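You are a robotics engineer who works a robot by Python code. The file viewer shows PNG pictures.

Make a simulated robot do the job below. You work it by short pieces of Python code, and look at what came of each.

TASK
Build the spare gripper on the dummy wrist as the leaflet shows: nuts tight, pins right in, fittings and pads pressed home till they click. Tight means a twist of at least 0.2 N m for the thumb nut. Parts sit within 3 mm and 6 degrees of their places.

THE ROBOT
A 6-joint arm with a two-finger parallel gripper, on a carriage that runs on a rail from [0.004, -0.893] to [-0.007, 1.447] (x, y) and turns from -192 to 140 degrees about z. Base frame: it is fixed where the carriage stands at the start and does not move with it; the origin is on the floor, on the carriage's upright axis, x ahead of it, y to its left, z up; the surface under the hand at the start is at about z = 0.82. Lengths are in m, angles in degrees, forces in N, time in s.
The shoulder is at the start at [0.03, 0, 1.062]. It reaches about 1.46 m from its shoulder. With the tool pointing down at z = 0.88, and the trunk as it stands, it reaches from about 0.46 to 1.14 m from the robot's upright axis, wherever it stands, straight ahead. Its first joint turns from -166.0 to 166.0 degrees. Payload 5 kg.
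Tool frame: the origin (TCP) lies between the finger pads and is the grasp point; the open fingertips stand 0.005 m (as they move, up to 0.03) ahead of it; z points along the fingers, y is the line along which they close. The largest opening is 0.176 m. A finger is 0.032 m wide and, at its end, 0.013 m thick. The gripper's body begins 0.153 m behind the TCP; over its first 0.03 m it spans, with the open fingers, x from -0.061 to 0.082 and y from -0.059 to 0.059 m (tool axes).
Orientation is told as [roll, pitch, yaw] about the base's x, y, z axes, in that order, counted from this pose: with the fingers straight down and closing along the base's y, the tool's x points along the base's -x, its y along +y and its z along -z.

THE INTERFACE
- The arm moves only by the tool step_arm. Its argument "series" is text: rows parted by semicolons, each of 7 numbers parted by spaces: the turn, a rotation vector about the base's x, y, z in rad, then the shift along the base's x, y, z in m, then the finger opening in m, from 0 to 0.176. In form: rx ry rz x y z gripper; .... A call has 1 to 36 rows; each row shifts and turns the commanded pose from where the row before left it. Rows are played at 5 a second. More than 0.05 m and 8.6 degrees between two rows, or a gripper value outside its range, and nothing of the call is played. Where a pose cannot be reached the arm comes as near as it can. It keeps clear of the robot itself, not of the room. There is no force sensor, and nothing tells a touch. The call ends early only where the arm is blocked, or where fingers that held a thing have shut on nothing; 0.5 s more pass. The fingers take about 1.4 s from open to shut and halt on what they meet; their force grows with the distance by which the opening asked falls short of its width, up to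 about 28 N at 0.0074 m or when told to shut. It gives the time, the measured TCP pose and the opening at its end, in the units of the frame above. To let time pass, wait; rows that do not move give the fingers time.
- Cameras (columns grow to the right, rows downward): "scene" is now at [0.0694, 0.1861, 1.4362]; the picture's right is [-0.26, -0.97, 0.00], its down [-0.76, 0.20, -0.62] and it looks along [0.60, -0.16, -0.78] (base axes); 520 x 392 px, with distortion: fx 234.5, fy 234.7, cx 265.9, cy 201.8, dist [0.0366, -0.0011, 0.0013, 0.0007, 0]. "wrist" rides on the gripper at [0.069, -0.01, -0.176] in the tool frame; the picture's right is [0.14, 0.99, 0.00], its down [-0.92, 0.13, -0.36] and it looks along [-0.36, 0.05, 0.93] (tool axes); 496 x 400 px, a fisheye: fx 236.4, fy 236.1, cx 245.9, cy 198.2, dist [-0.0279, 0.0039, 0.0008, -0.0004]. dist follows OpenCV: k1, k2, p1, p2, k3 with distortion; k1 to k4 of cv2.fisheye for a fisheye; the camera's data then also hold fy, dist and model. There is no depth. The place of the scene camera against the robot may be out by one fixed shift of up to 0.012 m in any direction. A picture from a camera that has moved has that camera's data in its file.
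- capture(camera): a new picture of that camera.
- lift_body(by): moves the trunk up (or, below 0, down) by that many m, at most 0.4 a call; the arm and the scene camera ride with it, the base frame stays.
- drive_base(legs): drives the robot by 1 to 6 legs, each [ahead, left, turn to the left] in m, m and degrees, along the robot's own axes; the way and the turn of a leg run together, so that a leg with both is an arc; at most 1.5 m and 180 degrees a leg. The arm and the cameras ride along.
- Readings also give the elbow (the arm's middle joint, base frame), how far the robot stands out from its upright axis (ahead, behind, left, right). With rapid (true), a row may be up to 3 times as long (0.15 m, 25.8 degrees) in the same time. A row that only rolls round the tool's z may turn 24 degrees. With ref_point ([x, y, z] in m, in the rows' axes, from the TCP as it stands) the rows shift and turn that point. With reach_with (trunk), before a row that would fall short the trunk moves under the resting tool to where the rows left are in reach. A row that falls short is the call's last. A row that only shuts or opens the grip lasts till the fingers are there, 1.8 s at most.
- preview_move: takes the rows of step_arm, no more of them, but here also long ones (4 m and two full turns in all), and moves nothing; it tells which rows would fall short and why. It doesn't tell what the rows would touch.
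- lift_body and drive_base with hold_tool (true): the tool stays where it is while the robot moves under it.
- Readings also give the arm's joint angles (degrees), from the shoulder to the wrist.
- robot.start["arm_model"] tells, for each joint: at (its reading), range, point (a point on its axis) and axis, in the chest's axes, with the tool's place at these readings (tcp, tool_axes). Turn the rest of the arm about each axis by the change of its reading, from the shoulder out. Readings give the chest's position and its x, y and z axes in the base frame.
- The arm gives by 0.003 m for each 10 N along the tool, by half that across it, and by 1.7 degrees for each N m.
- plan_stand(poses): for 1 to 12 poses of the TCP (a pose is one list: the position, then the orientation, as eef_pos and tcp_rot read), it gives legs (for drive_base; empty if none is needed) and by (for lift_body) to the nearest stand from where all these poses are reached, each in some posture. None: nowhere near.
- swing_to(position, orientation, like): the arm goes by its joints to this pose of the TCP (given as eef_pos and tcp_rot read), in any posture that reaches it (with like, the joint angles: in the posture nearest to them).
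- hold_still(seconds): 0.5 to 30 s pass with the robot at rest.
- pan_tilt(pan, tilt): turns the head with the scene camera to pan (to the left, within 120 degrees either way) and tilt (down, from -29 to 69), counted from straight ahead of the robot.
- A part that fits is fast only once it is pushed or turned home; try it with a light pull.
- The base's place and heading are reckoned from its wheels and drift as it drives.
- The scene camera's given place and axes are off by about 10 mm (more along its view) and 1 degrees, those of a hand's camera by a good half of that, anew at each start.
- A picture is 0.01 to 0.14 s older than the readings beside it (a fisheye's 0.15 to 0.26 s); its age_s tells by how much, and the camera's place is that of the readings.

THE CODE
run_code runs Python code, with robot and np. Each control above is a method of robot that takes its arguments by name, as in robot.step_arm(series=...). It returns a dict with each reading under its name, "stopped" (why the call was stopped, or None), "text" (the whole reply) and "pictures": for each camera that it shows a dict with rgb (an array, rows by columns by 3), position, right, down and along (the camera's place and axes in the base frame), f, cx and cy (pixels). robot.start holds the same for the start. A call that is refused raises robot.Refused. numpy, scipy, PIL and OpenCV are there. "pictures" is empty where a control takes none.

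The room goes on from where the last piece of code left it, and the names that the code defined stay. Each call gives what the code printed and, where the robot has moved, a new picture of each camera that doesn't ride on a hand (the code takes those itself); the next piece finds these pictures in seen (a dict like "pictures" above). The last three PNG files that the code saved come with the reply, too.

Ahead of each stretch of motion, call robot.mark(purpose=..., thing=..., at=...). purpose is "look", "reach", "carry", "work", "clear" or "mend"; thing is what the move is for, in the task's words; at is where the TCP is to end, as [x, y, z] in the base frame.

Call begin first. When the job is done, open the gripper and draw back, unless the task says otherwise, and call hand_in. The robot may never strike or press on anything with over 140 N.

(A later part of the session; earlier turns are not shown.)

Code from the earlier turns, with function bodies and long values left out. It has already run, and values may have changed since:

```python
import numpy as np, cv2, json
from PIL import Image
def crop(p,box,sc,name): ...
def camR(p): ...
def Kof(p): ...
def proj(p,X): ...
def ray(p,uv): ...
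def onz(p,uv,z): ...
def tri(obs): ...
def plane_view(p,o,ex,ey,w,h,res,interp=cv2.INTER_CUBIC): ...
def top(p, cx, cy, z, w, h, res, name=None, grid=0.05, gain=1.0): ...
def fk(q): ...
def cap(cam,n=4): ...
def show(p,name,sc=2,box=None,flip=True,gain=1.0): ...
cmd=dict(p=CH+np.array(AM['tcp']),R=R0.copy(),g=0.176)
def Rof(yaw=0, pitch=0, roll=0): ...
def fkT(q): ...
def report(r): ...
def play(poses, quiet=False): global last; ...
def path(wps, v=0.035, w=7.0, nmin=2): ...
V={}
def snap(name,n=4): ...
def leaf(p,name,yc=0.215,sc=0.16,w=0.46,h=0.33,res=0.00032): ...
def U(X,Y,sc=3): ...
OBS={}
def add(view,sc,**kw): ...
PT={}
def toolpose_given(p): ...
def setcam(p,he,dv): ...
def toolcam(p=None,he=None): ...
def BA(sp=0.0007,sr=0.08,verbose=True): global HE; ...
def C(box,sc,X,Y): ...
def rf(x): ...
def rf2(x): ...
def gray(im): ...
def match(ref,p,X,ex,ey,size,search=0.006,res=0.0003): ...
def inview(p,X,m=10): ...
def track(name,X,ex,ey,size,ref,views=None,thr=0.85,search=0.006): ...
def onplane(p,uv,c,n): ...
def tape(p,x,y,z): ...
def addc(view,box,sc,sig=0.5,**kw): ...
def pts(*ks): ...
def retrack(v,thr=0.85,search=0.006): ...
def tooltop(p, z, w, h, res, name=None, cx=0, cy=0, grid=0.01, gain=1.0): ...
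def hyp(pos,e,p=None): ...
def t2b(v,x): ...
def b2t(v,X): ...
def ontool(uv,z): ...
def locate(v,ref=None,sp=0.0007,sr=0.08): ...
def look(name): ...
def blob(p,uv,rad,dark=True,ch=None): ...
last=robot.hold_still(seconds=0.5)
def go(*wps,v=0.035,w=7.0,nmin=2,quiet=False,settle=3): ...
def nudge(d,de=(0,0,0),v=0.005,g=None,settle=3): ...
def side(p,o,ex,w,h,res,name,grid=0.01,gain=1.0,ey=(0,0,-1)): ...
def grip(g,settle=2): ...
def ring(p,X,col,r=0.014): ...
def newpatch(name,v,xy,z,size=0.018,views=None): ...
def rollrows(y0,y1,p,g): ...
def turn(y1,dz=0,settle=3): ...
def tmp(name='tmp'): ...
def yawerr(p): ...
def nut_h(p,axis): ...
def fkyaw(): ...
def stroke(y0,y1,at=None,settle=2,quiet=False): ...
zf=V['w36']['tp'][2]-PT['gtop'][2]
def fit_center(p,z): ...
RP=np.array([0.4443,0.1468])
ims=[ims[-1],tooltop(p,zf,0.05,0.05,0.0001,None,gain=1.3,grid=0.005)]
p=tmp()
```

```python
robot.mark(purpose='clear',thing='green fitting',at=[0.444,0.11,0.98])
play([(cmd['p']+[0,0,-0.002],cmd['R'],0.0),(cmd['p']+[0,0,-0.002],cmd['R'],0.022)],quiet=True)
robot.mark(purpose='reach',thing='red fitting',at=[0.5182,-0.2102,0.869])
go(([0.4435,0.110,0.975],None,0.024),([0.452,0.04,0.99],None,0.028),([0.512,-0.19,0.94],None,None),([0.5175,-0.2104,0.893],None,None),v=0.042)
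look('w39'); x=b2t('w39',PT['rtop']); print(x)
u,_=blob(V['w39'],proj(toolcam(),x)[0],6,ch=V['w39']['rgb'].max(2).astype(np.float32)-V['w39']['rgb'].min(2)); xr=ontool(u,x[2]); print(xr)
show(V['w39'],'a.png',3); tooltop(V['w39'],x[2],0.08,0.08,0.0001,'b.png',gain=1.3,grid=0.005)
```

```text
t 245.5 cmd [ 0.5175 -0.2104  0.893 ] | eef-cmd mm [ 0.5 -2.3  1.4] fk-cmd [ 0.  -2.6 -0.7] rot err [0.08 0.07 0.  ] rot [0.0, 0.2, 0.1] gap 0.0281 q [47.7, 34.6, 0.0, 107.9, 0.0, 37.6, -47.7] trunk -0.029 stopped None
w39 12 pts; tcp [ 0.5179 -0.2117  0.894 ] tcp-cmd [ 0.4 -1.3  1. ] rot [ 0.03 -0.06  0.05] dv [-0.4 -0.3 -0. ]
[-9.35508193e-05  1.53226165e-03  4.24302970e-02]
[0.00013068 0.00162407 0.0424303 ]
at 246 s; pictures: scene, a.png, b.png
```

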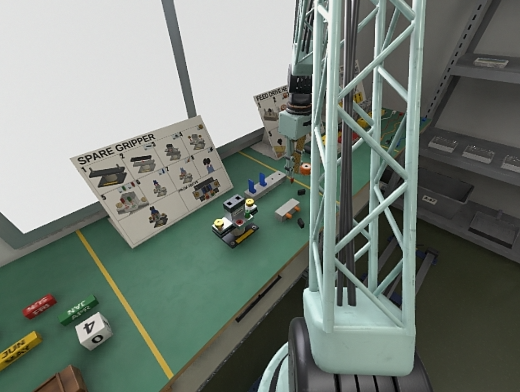

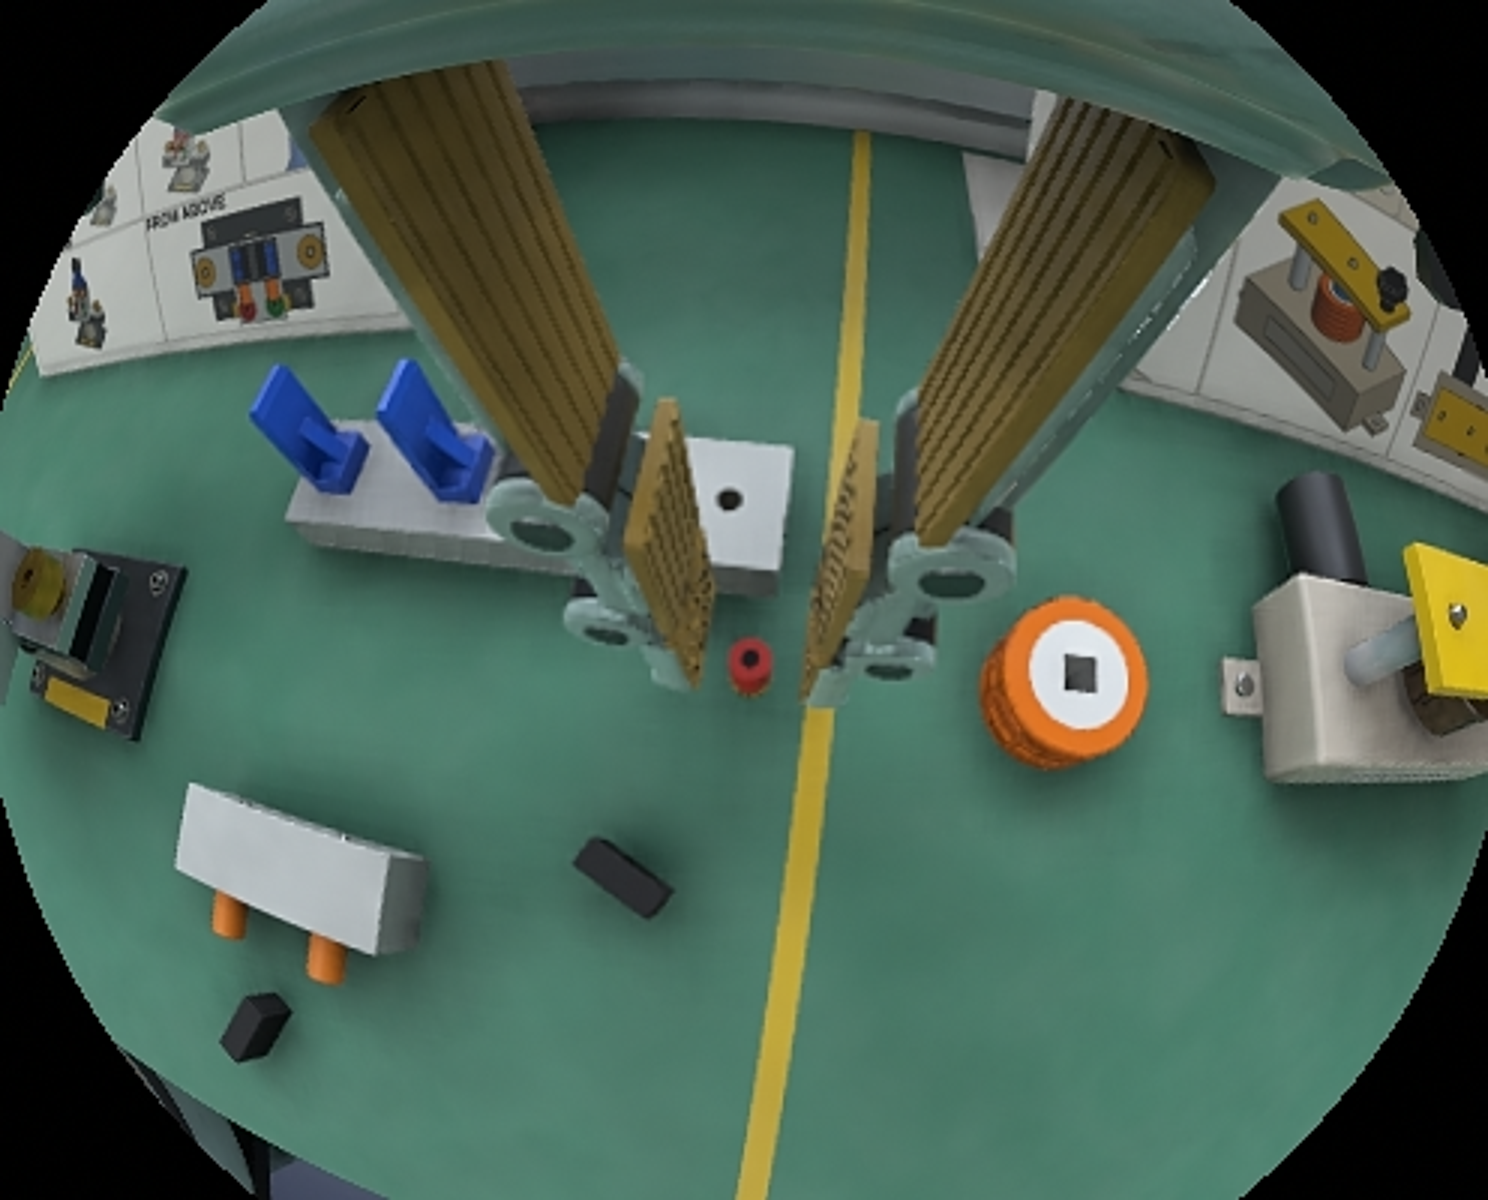

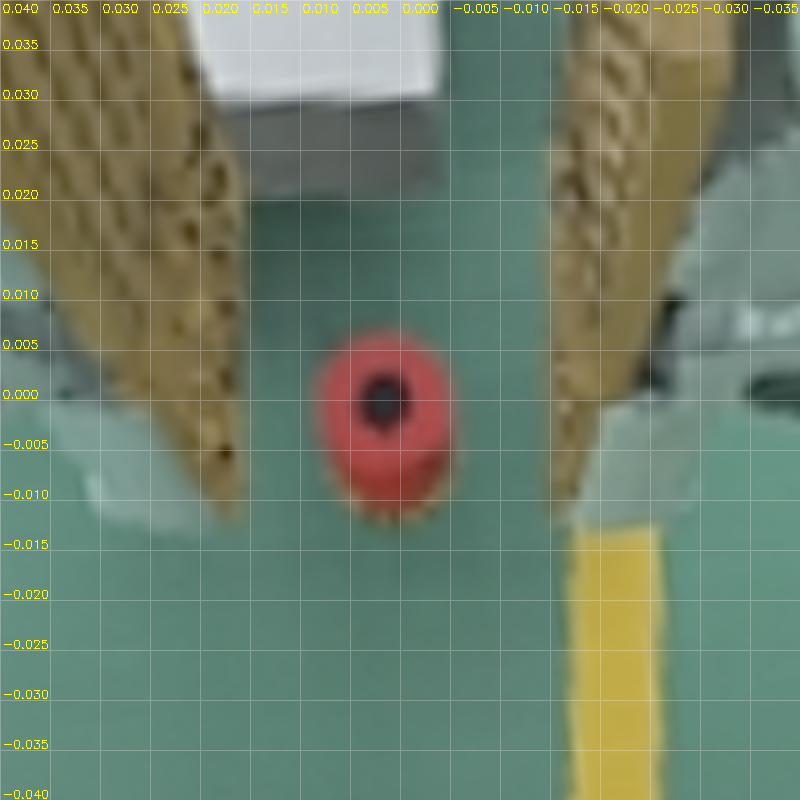

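```python
OBS['rtop']['w39']=(u,0.3); add('w39',3,rh4=(730,499),pbNL=(175,868),pbNR=(376,953),scFR=(158,580),scNR=(121,711),lBL=(42,377)); BA(verbose=1)
nudge([0.0,0.0006,-0.0245],v=0.012,g=0.022,settle=0)
grip(0.0,1); look('w40')
zf=V['w40']['tp'][2]-PT['rtop'][2]; fc=fit_center(V['w40'],zf); print(fc)
assert 0.011<last['finger_gap']<0.016
robot.mark(purpose='carry',thing='red fitting',at=[0.4443,0.1468,0.949])
go(([0.514,-0.20,0.915],None,None),([0.47,-0.02,0.99],None,None),([0.4445,0.125,0.998],None,None),([0.4438,0.1455,0.985],None,None),([0.4438,0.1460,0.962],None,None),v=0.04)
look('w41'); fc=fit_center(V['w41'],zf); X=t2b('w41',fc+[0,0,0.032]); print(fc,X,RP-X[:2])
show(V['w41'],'a.png',3); tooltop(V['w41'],V['w41']['tp'][2]-0.909,0.1,0.08,0.0001,'c.png',gain=1.3,grid=0.005)
```

```text
HE mm [-5.59  2.39  8.95] deg [-0.33 -0.11  0.27] sd [0.3  0.23 1.12] [0.06 0.06 0.06]
w39 19 med px 0.12 dv [-0.3 -0.4  0. ] [0.17 0.01 0.01] tcp-cmd [ 0.5 -1.4  1. ] [ 0.05 -0.03  0.07]
t 246.7 cmd [ 0.5175 -0.2098  0.8685] | eef-cmd mm [ 1.4  0.1 -1.5] fk-cmd [ 1.2 -1.2 -0.9] rot err [0.04 0.11 0.08] rot [0.0, 0.2, 0.1] gap 0.0224 q [47.5, 36.2, 0.0, 108.7, -0.1, 35.2, -47.5] trunk -0.029 stopped None
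t 247.7 cmd [ 0.5175 -0.2098  0.8685] | eef-cmd mm [ 1.4  0.2 -1.4] fk-cmd [ 1.2 -1.2 -0.9] rot err [0.04 0.11 0.08] rot [0.0, 0.2, 0.1] gap 0.0135 q [47.5, 36.2, 0.0, 108.7, -0.1, 35.2, -47.5] trunk -0.029 stopped None
w40 9 pts; tcp [ 0.519  -0.2102  0.868 ] tcp-cmd [ 1.5 -0.4 -0.5] rot [-0.04 -0.01  0.05] dv [ 0.2 -0.3 -0.4]
[7.49371864e-04 2.34712292e-05 1.64275494e-02]
t 251.0 cmd [0.4438 0.146  0.962 ] | eef-cmd mm [-0.2 -1.4 -1. ] fk-cmd [-0.9 -2.3  0.3] rot err [ 0. -0.  0.] rot [0.0, 0.2, 0.1] gap 0.0135 q [23.6, 12.7, 0.0, 138.5, 0.0, 28.8, -23.6] trunk -0.029 stopped None
w41 16 pts; tcp [0.4429 0.1453 0.963 ] tcp-cmd [-0.9 -0.7  1. ] rot [0.18 0.05 0.05] dv [-0.6  0.4  0.7]
[ 7.74360912e-04 -3.44793929e-05  1.64275494e-02] [0.44206703 0.14537157 0.91453522] [0.00223297 0.00142843]
at 251 s; pictures: scene, a.png, c.png
```

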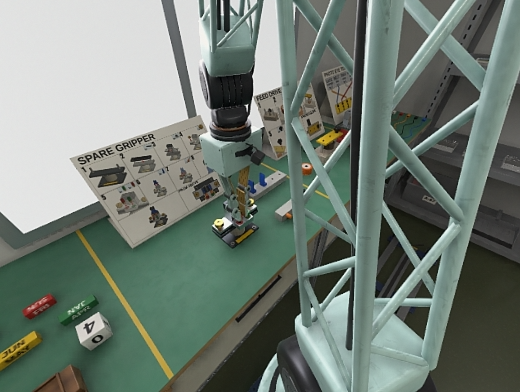

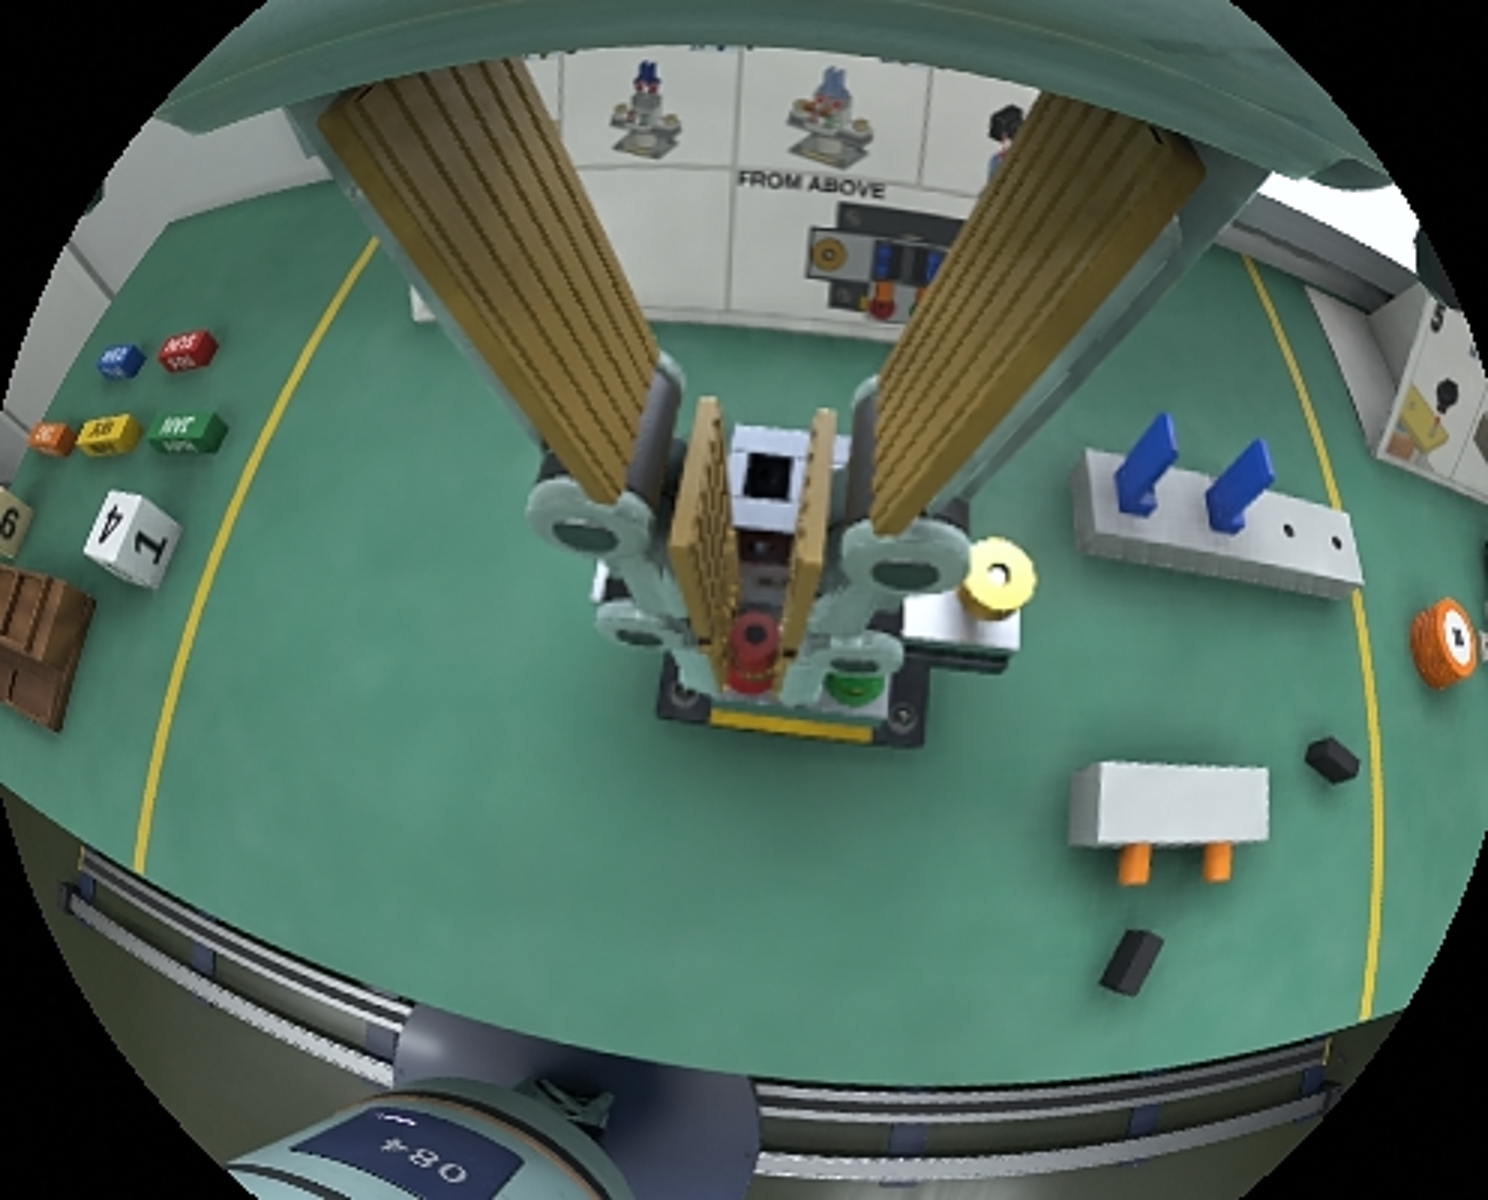

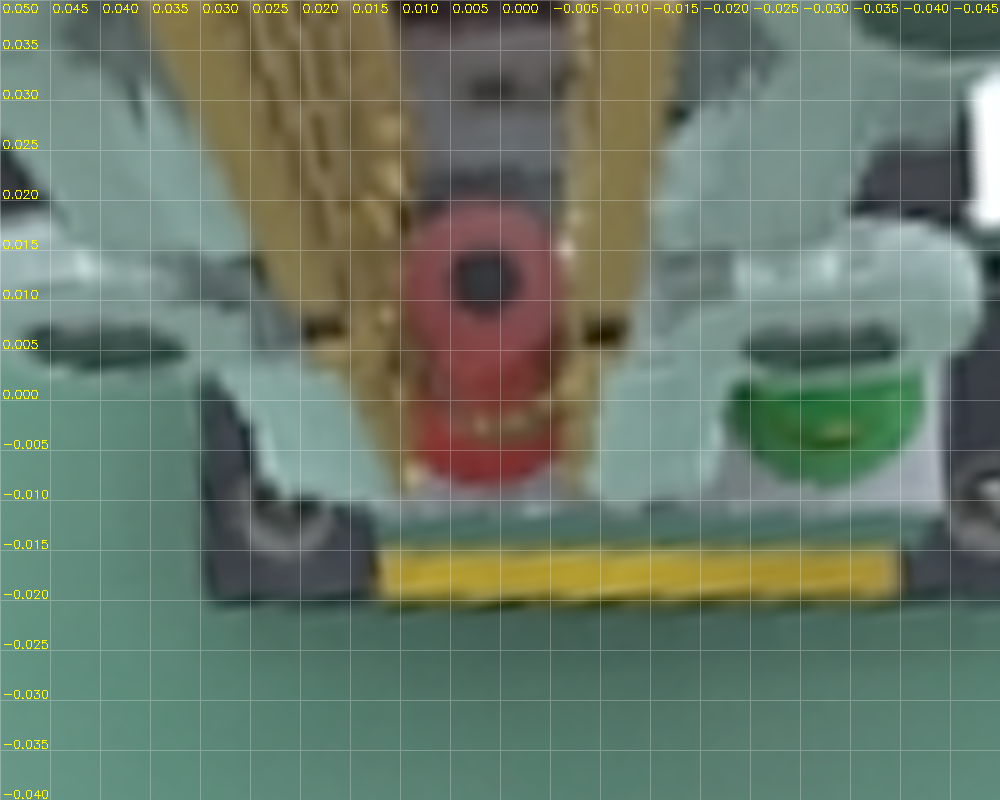

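```python
def align(target,xt,dz,tol=0.0006,gain=0.7,name=None,maxit=3):
    # centre the tool-frame point xt over target (x,y), sinking dz with the first correction
    k=list(V)[-1]
    for i in range(maxit):
        d=target-t2b(k,xt)[:2]
        if i>0 and np.linalg.norm(d)<tol: break
        g_=gain if i==0 else 0.9
        nudge([d[0]*g_,d[1]*g_,dz if i==0 else -0.0005],v=0.006,settle=2); k='w%d'%(len(V)+1); look(k)
    d=target-t2b(k,xt)[:2]; print('left over mm',np.round(d*1e3,2),'z',t2b(k,xt)[2]); return d
d=align(RP,fc+[0,0,0.032],-0.002)
robot.mark(purpose='work',thing='red fitting',at=[0.4443,0.1468,0.949])
nudge([d[0],d[1],-0.009],v=0.003,settle=1); p=tmp(); print(fit_center(p,zf))
ims=[tooltop(p,zf,0.07,0.05,0.00012,None,gain=1.3,grid=0.005)]
if p['tp'][2]-cmd['p'][2]<0.0035:
    nudge([0,0,0.940-cmd['p'][2]],v=0.003,settle=2); p=tmp(); print(fit_center(p,zf)); ims.append(tooltop(p,zf,0.07,0.05,0.00012,None,gain=1.3,grid=0.005))
Image.fromarray(np.hstack(ims)).save('a.png')
```

```text
t 251.9 cmd [0.4454 0.147  0.96  ] | eef-cmd mm [-0.4 -0.6 -0.3] fk-cmd [-1.  -1.6 -0.1] rot err [-0.    0.11  0.09] rot [0.0, 0.2, 0.1] gap 0.0135 q [23.3, 13.0, 0.0, 138.5, -0.1, 28.6, -23.3] trunk -0.029 stopped None
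w42 16 pts; tcp [0.4443 0.1468 0.9614] tcp-cmd [-1.  -0.2  1.4] rot [0.06 0.16 0.06] dv [-1.2 -0.6  0.6]
t 252.8 cmd [0.4462 0.1469 0.9595] | eef-cmd mm [-1.5  0.9  0.5] fk-cmd [-1.4 -0.6  0.4] rot err [0.04 0.09 0.  ] rot [0.0, 0.2, 0.1] gap 0.0135 q [23.2, 13.0, 0.0, 138.5, 0.0, 28.6, -23.2] trunk -0.029 stopped None
w43 16 pts; tcp [0.4451 0.1476 0.9606] tcp-cmd [-1.   0.6  1.1] rot [0.06 0.11 0.13] dv [-0.4 -0.6  0.3]
t 253.7 cmd [0.4462 0.1462 0.959 ] | eef-cmd mm [-0.8  0.6  0.6] fk-cmd [-0.4 -1.2 -0.2] rot err [0.04 0.09 0.  ] rot [0.0, 0.2, 0.1] gap 0.0135 q [23.3, 13.2, 0.0, 138.4, 0.0, 28.5, -23.3] trunk -0.029 stopped None
w44 16 pts; tcp [0.446  0.1468 0.9595] tcp-cmd [-0.2  0.6  0.5] rot [0.11 0.15 0.09] dv [0.4 0.2 0.8]
left over mm [-0.82 -0.1 ] z 0.9110810763015597
t 255.1 cmd [0.4454 0.1461 0.95  ] | eef-cmd mm [-0.5  0.1  0.4] fk-cmd [-0.6  0.3  0. ] rot err [ 0. -0.  0.] rot [0.0, 0.1, 0.1] gap 0.0135 q [23.2, 13.9, 0.0, 139.1, 0.0, 27.0, -23.2] trunk -0.029 stopped None
tmp 14 pts; tcp [0.4455 0.1466 0.9517] tcp-cmd [0.1 0.5 1.7] rot [0.12 0.11 0.11] dv [-1.4 -1.9  0.8]
[ 8.23693508e-04 -5.39481071e-06  1.64275494e-02]
t 256.5 cmd [0.4454 0.1461 0.94  ] | eef-cmd mm [0.6 0.3 5.2] fk-cmd [ 0.5 -0.2  5.6] rot err [-0.12  0.05  0.17] rot [-0.1, 0.1, 0.1] gap 0.0135 q [23.1, 14.4, 0.0, 139.2, -0.3, 26.4, -23.0] trunk -0.029 stopped None
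tmp 14 pts; tcp [0.4459 0.1472 0.9471] tcp-cmd [0.5 1.1 7.1] rot [-0.06 -0.03  0.11] dv [-1.2 -0.1  0.3]
[ 0.00081814 -0.00014585  0.01642755]
at 257 s; pictures: scene, a.png
```

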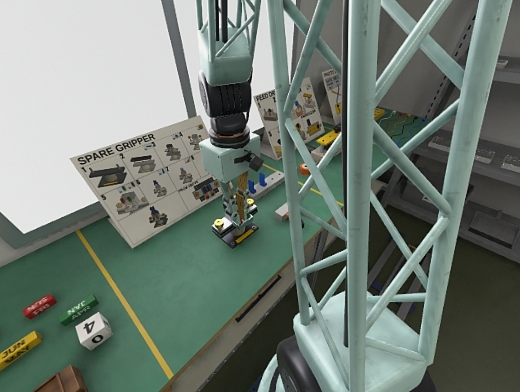

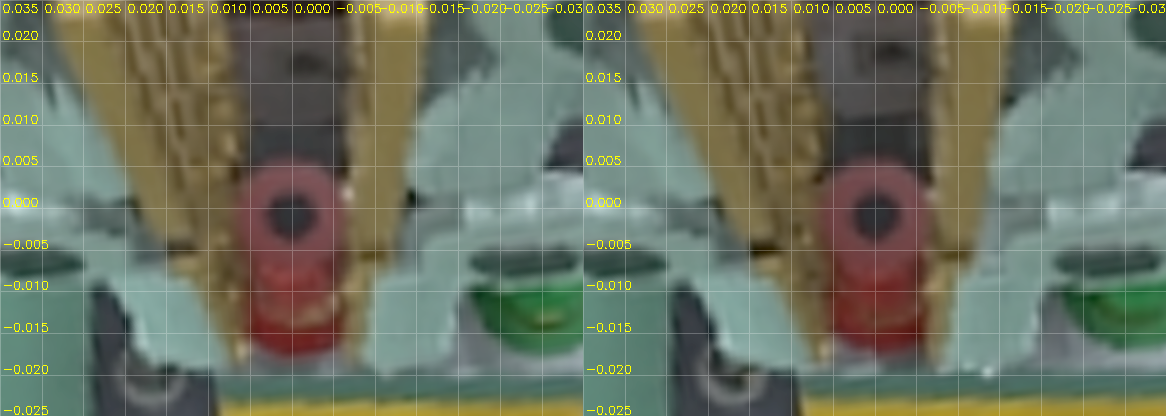

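```python
nudge([0,0,0.0078],v=0.004,settle=2); p=tmp(); print(fit_center(p,zf))
def mosaic(items,name,S=400,cols=3,gain=1.4):
    ims=[]
    for v,X,r in items:
        p=V[v] if isinstance(v,str) else v; u=proj(p,X)[0]; h=int(np.ceil(r*236/np.linalg.norm(np.array(X)-p['position'])))
        box=(int(u[0])-h,int(u[1])-h,int(u[0])+h,int(u[1])+h); im=Image.fromarray((255*(p['rgb']/255.)**(1/gain)).astype(np.uint8)).crop(box).resize((S,S),Image.BICUBIC).rotate(180)
        im=np.array(im); cv2.putText(im,str(v)[:5],(3,14),0,0.5,(255,255,0),1); ims.append(im); MOS[len(ims)-1]=(v,box,S/(2*h),((len(ims)-1)%cols*S,(len(ims)-1)//cols*S))
    while len(ims)%cols: ims.append(ims[0]*0)
    Image.fromarray(np.vstack([np.hstack(ims[i:i+cols]) for i in range(0,len(ims),cols)])).save(name); MOS['S']=S; MOS['cols']=cols
MOS={}
def mpick(X,Y):
    v,box,sc,o=MOS[int(Y//MOS['S'])*MOS['cols']+int(X//MOS['S'])]; return (V[v] if isinstance(v,str) else v),C(box,sc,X-o[0],Y-o[1])
def mtri(*xy): X,e=tri([mpick(*a) for a in xy]); print(np.round(X,4),e); return X
mosaic([(v,[0.576,-0.098,0.872],0.04) for v in('w21','w29','w35','w39','w13','w27')],'a.png',S=500)
```

```text
t 257.8 cmd [0.4454 0.1461 0.9478] | eef-cmd mm [ 0.5  0.2 -2.6] fk-cmd [ 0.  -0.  -1.8] rot err [ 0.08 -0.15  0.13] rot [0.1, -0.2, 0.1] gap 0.0135 q [23.3, 14.3, 0.0, 139.3, 0.3, 26.3, -23.7] trunk -0.029 stopped None
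tmp 14 pts; tcp [0.4458 0.147  0.9473] tcp-cmd [ 0.4  0.9 -0.5] rot [ 0.14 -0.11  0.1 ] dv [ 0.  -0.2  0.4]
[ 0.00081613 -0.00010965  0.01642755]
at 258 s; pictures: scene, a.png
```

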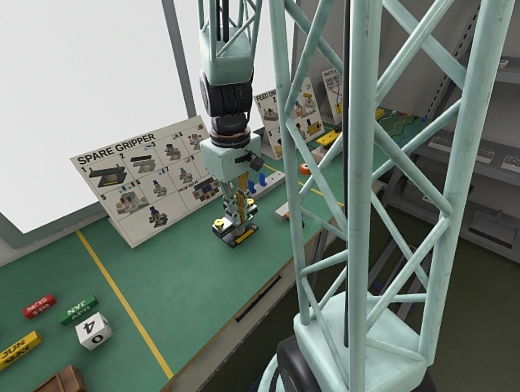

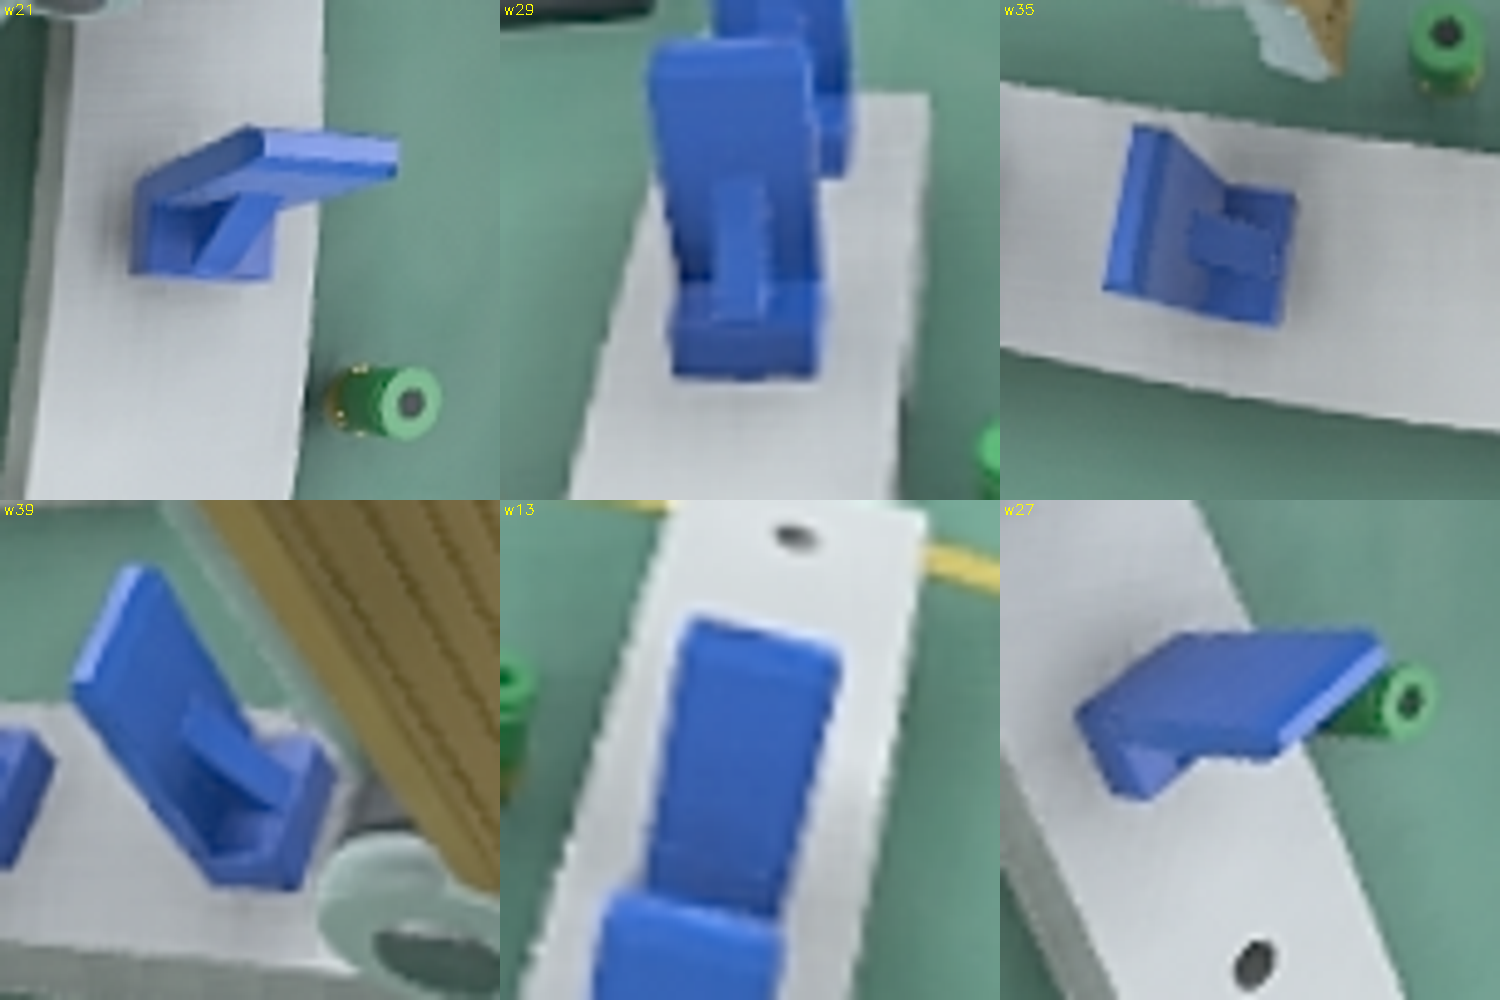

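```python
mtri((263,158),(1118,290),(82,692),(1272,752)); mtri((398,165),(1148,127),(143,567),(1381,643))
mtri((152,275),(672,318),(1270,325),(283,860),(1143,798)); mtri((272,281),(826,322),(1290,195),(315,738))
mtri((130,273),(672,378),(300,892),(1115,795)); mtri((135,185),(212,886),(1075,712))
a=side(V['w39'],[0.564,-0.07,0.875],[0,-1,0],0.12,0.08,0.0001,'a.png',0.005,1.3)
a=side(V['w37'],[0.564,-0.07,0.875],[0,-1,0],0.12,0.08,0.0001,'b.png',0.005,1.3)
top(V['w34'],0.484,0.13,0.9605,0.08,0.06,0.00008,'c.png',0.005,1.5)
```

```text
[ 0.564  -0.0886  0.9034] [[1.6, 2.1], [-1.1, -0.0], [-0.5, 0.7], [-0.4, 0.0]]
[ 0.5872 -0.0878  0.9017] [[-0.2, 1.9], [-0.7, 0.2], [-0.3, -0.1], [-0.1, -0.6]]
[ 0.5642 -0.1023  0.8579] [[0.7, 0.9], [0.4, -1.3], [-0.2, 0.4], [1.2, 0.8], [-0.6, -0.4]]
[ 0.5874 -0.102   0.8576] [[-0.5, 1.0], [1.3, -0.6], [-0.1, 0.9], [-0.3, 0.4]]
[ 0.5639 -0.1025  0.847 ] [[0.3, -0.3], [-0.3, -0.1], [0.3, 0.3], [0.2, -0.2]]
[ 0.564  -0.0858  0.846 ] [[-0.2, 0.6], [-0.3, 0.2], [0.2, -0.3]]
at 258 s; pictures: a.png, b.png, c.png
```

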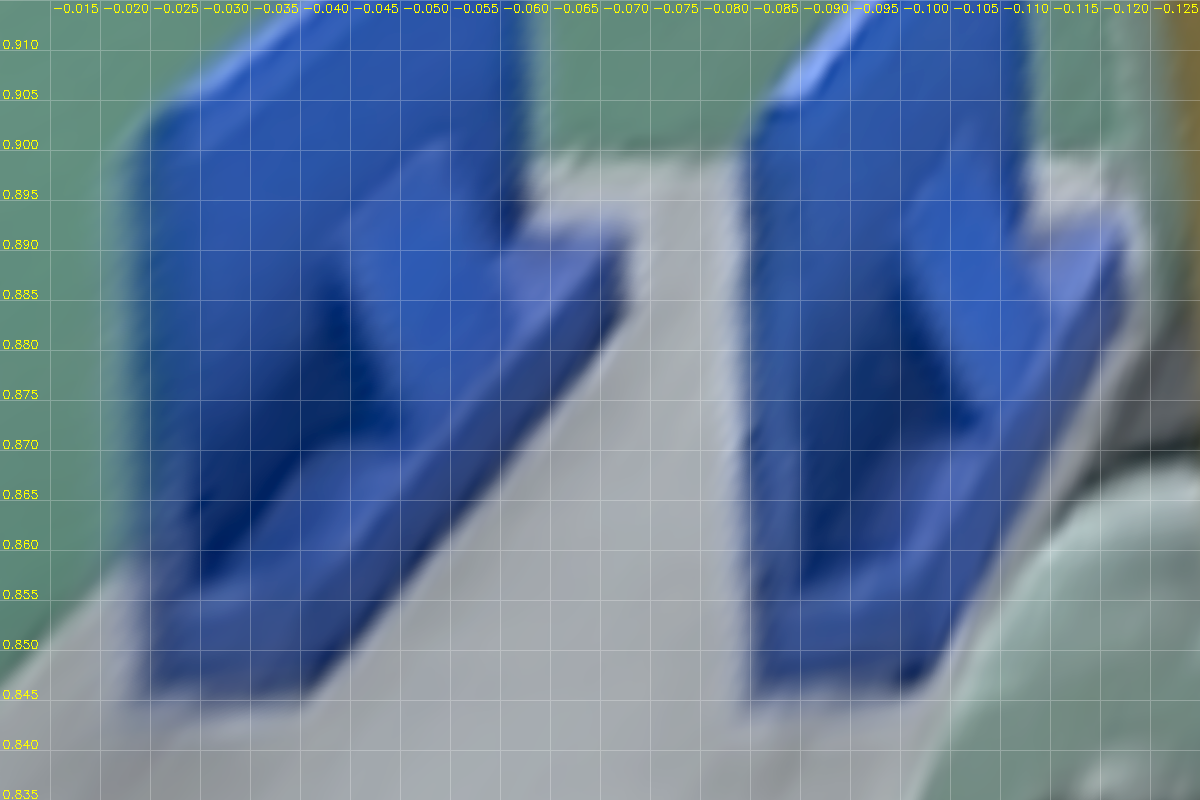

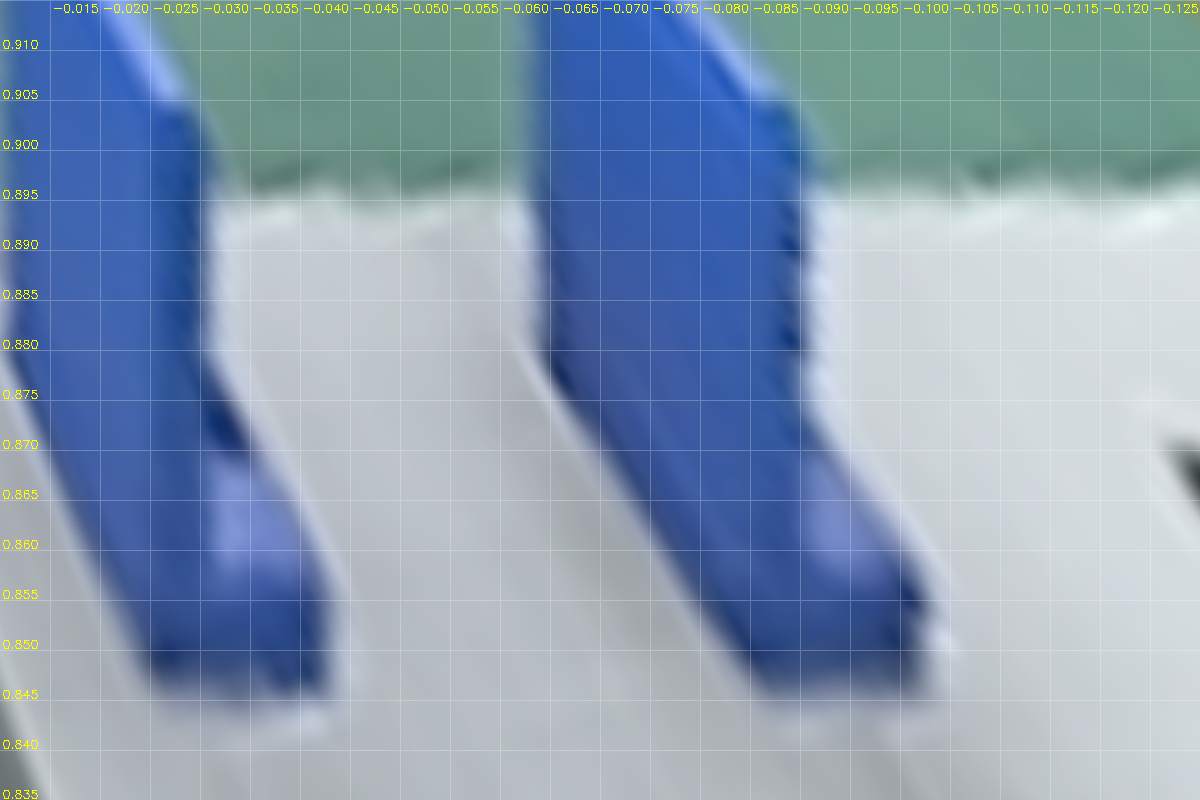

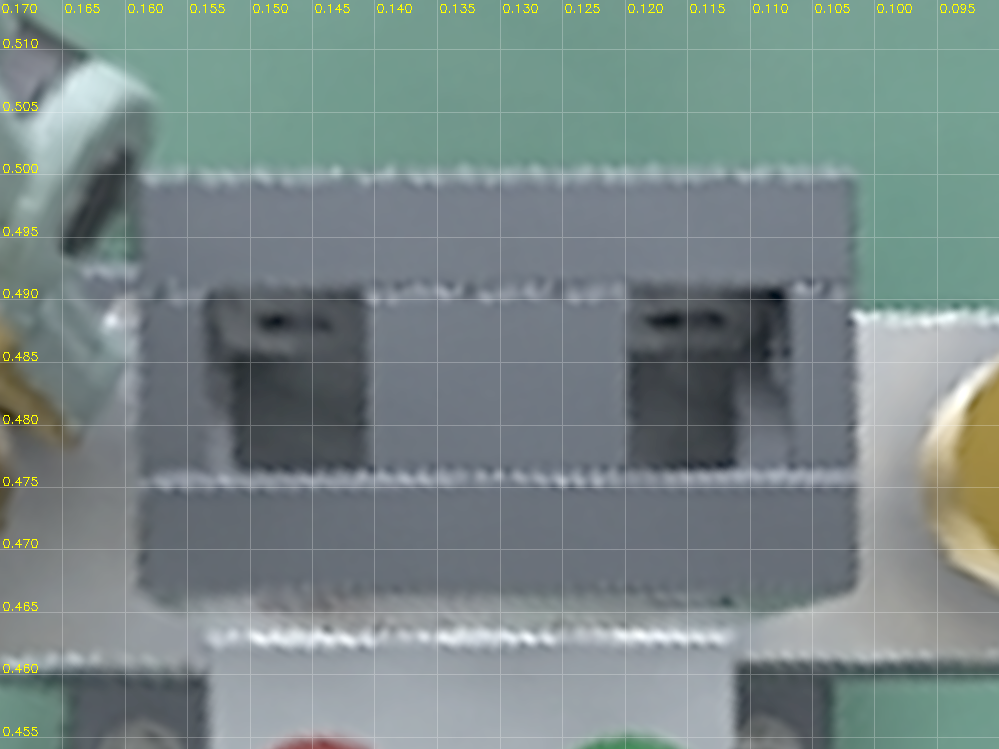

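```python
robot.mark(purpose='clear',thing='red fitting',at=[0.444,0.146,0.99])
play([(cmd['p']+[0,0,-0.002],cmd['R'],0.0),(cmd['p']+[0,0,-0.002],cmd['R'],0.019)],quiet=True)
robot.mark(purpose='reach',thing='first blue finger',at=[0.5757,-0.033,0.904])
go(([0.4435,0.146,0.985],None,0.019),([0.46,0.11,1.012],15,0.04),([0.56,-0.02,0.985],78,None),([0.5757,-0.033,0.945],90,None),v=0.04,w=7.5)
look('w45'); show(V['w45'],'a.png',3); top(V['w45'],0.5757,-0.06,0.857,0.12,0.06,0.0001,'b.png',0.005,1.3)
mosaic([(v,[0.484,0.13,0.959],0.036) for v in('w31','w34','w37','w41','w27','w20')],'c.png',S=500)
```

```text
t 262.6 cmd [ 0.5757 -0.033   0.945 ] | eef-cmd mm [-0.9 -1.1  0.6] fk-cmd [-0.8 -1.2 -0. ] rot err [ 0.01  0.   -0.1 ] rot [0.0, -0.1, 90.0] gap 0.0406 q [33.3, 26.6, 0.0, 115.7, 0.0, 37.7, -123.2] trunk -0.029 stopped None
w45 12 pts; tcp [ 0.5755 -0.0331  0.9462] tcp-cmd [-0.2 -0.1  1.2] rot [0.05 0.02 0.02] dv [-0.4  1.2  0.6]
at 263 s; pictures: scene, a.png, b.png, c.png
```

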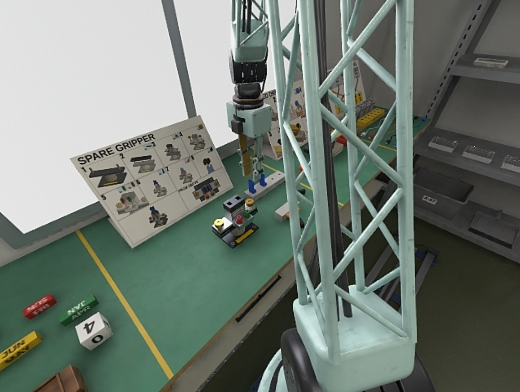

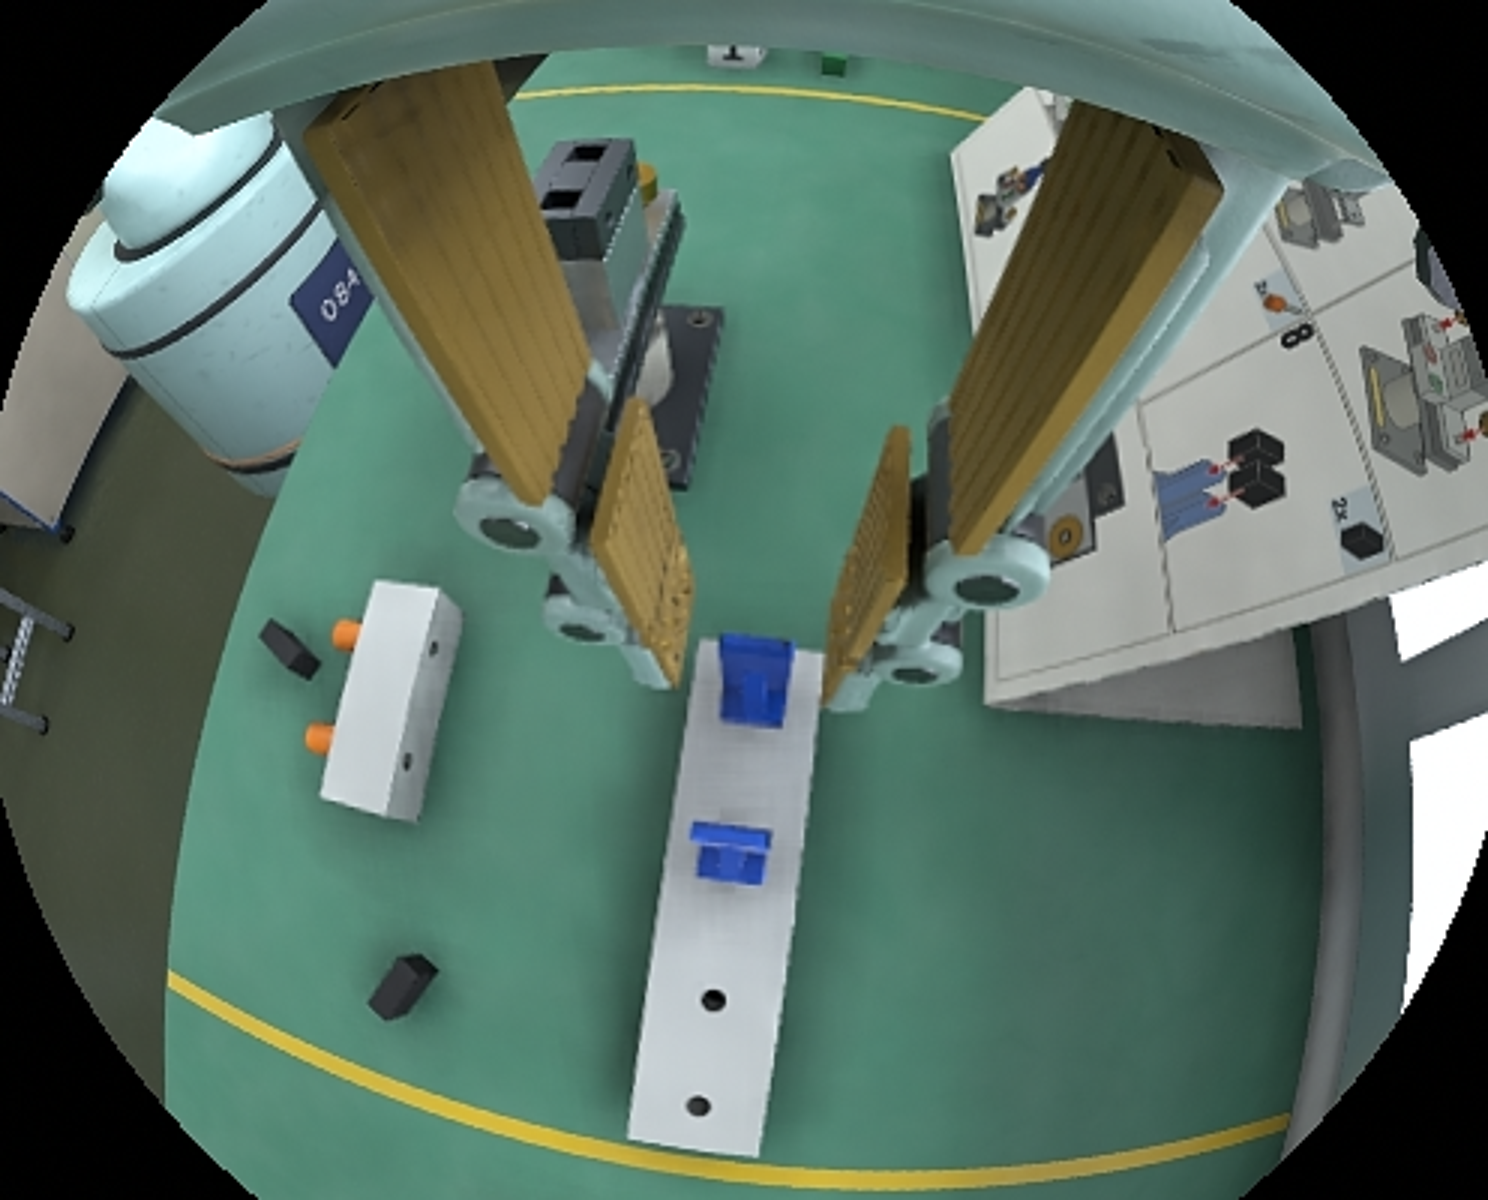

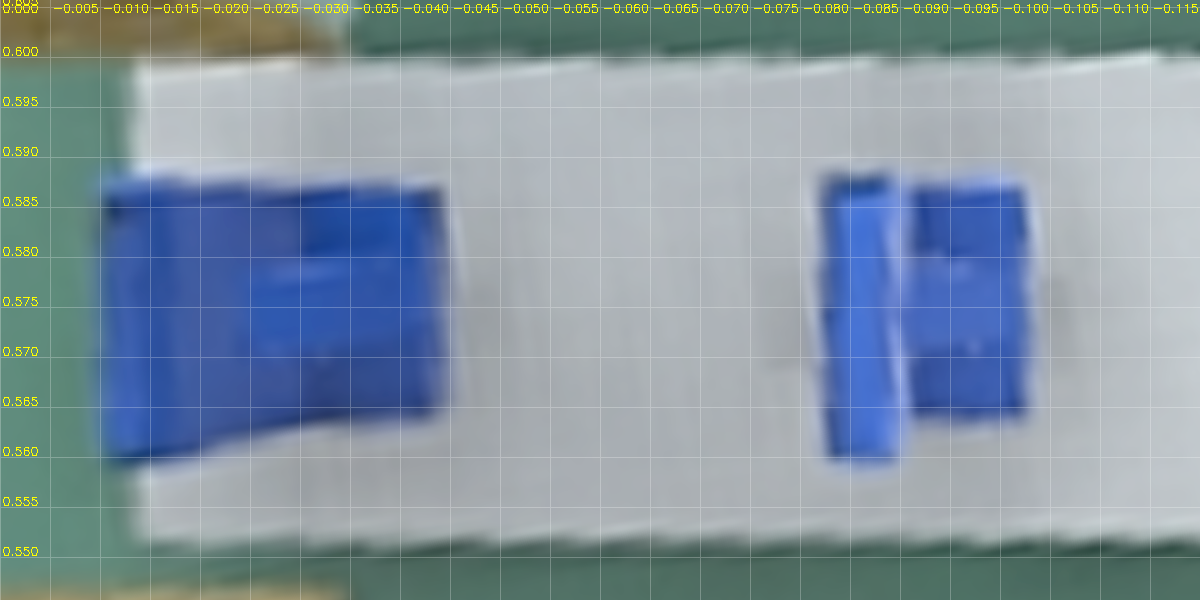

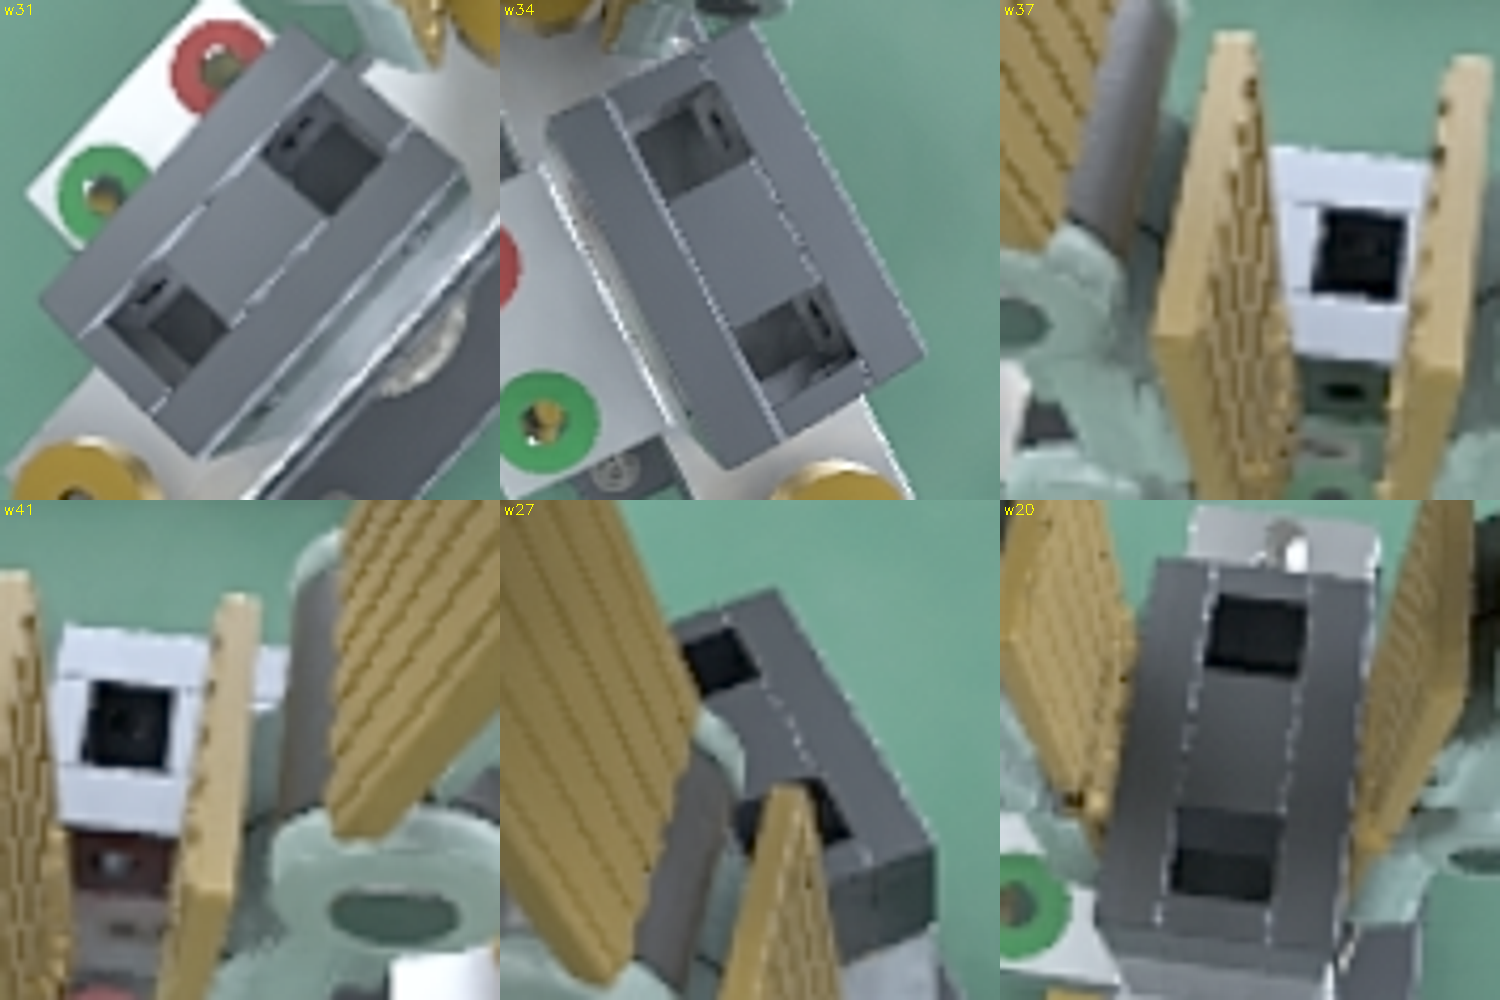

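```python
SL=mtri((323,153),(692,139),(128.5,727),(1259,635)); SR=mtri((169,324),(798,344),(1360,255),(1224.5,855))
mtri((40,300),(730,470),(1103,915)); mtri((195,458),(928,355),(935,843)); mtri((295,25),(545,120),(58,822),(1158,558)); mtri((462,162),(750,25),(65,626),(776,587))
for xy in[(1346,390),(118,863)]: p_,u_=mpick(*xy); print(onplane(p_,u_,np.array([0.4675,0,0]),np.array([1.,0,0])))
for xy in[(418,235),(265,413)]: p_,u_=mpick(*xy); print(onplane(p_,u_,np.array([0.5012,0,0]),np.array([1.,0,0])))
add('w45',3,rh3=(714,1000),rh4=(699,1106),scFL=(701,319),lBR=(985,704),lBL=(950,154),pbNL=(376,580),pbNR=(321,798)); BA(verbose=1)
nudge([0.0001,-0.0005,-0.042],v=0.015,g=0.034,settle=0)
grip(0.008,2); look('w46')
top(V['w46'],0.5757,-0.045,0.857,0.12,0.06,0.0001,'b.png',0.005,1.3)
```

```text
[0.4838 0.1472 0.9603] [[0.1, -0.0], [0.1, 0.2], [0.1, 0.1], [0.1, -0.2]]
[0.4839 0.1132 0.9598] [[0.4, -0.1], [0.3, -0.1], [0.2, -0.0], [-0.5, -0.1]]
[0.4678 0.1018 0.9611] [[0.0, -0.1], [-0.5, 0.8], [0.8, -0.2]]
[0.5002 0.1015 0.9603] [[-0.0, -0.5], [0.3, 0.0], [0.2, 0.1]]
[0.467  0.1576 0.9606] [[1.6, -0.2], [-1.9, -1.3], [3.2, 0.5], [0.0, -0.8]]
[0.4998 0.1587 0.9606] [[0.5, -0.9], [-0.1, 1.0], [0.0, -0.4], [0.2, 0.2]]
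[0.4675     0.11286722 0.94850931]
[0.4675     0.14646964 0.94840398]
[0.5012     0.14761275 0.9553779 ]
[0.5012     0.11145597 0.9471917 ]
HE mm [-5.6   2.4   9.01] deg [-0.33 -0.11  0.28] sd [0.29 0.22 1.11] [0.06 0.06 0.06]
w45 19 med px 0.17 dv [-0.5  1.1  0.5] [ 0.11 -0.01  0.16] tcp-cmd [-0.3 -0.1  1.1] [0.03 0.01 0.01]
t 264.0 cmd [ 0.5758 -0.0335  0.903 ] | eef-cmd mm [-0.6  1.5  1.6] fk-cmd [-1.2 -0.5  1.3] rot err [ 0.01  0.   -0.1 ] rot [0.0, -0.1, 90.0] gap 0.0342 q [33.3, 29.4, 0.0, 117.3, 0.0, 33.3, -123.2] trunk -0.029 stopped None
t 265.1 cmd [ 0.5758 -0.0335  0.903 ] | eef-cmd mm [-0.6  1.5  1.7] fk-cmd [-1.2 -0.5  1.3] rot err [ 0.01  0.   -0.1 ] rot [0.0, -0.1, 90.0] gap 0.0242 q [33.3, 29.4, 0.0, 117.3, 0.0, 33.3, -123.2] trunk -0.029 stopped None
w46 12 pts; tcp [ 0.5752 -0.033   0.9047] tcp-cmd [-0.6  0.5  1.7] rot [ 0.04 -0.03 -0.02] dv [ 0.1 -0.9  0.3]
at 265 s; pictures: scene, b.png
```

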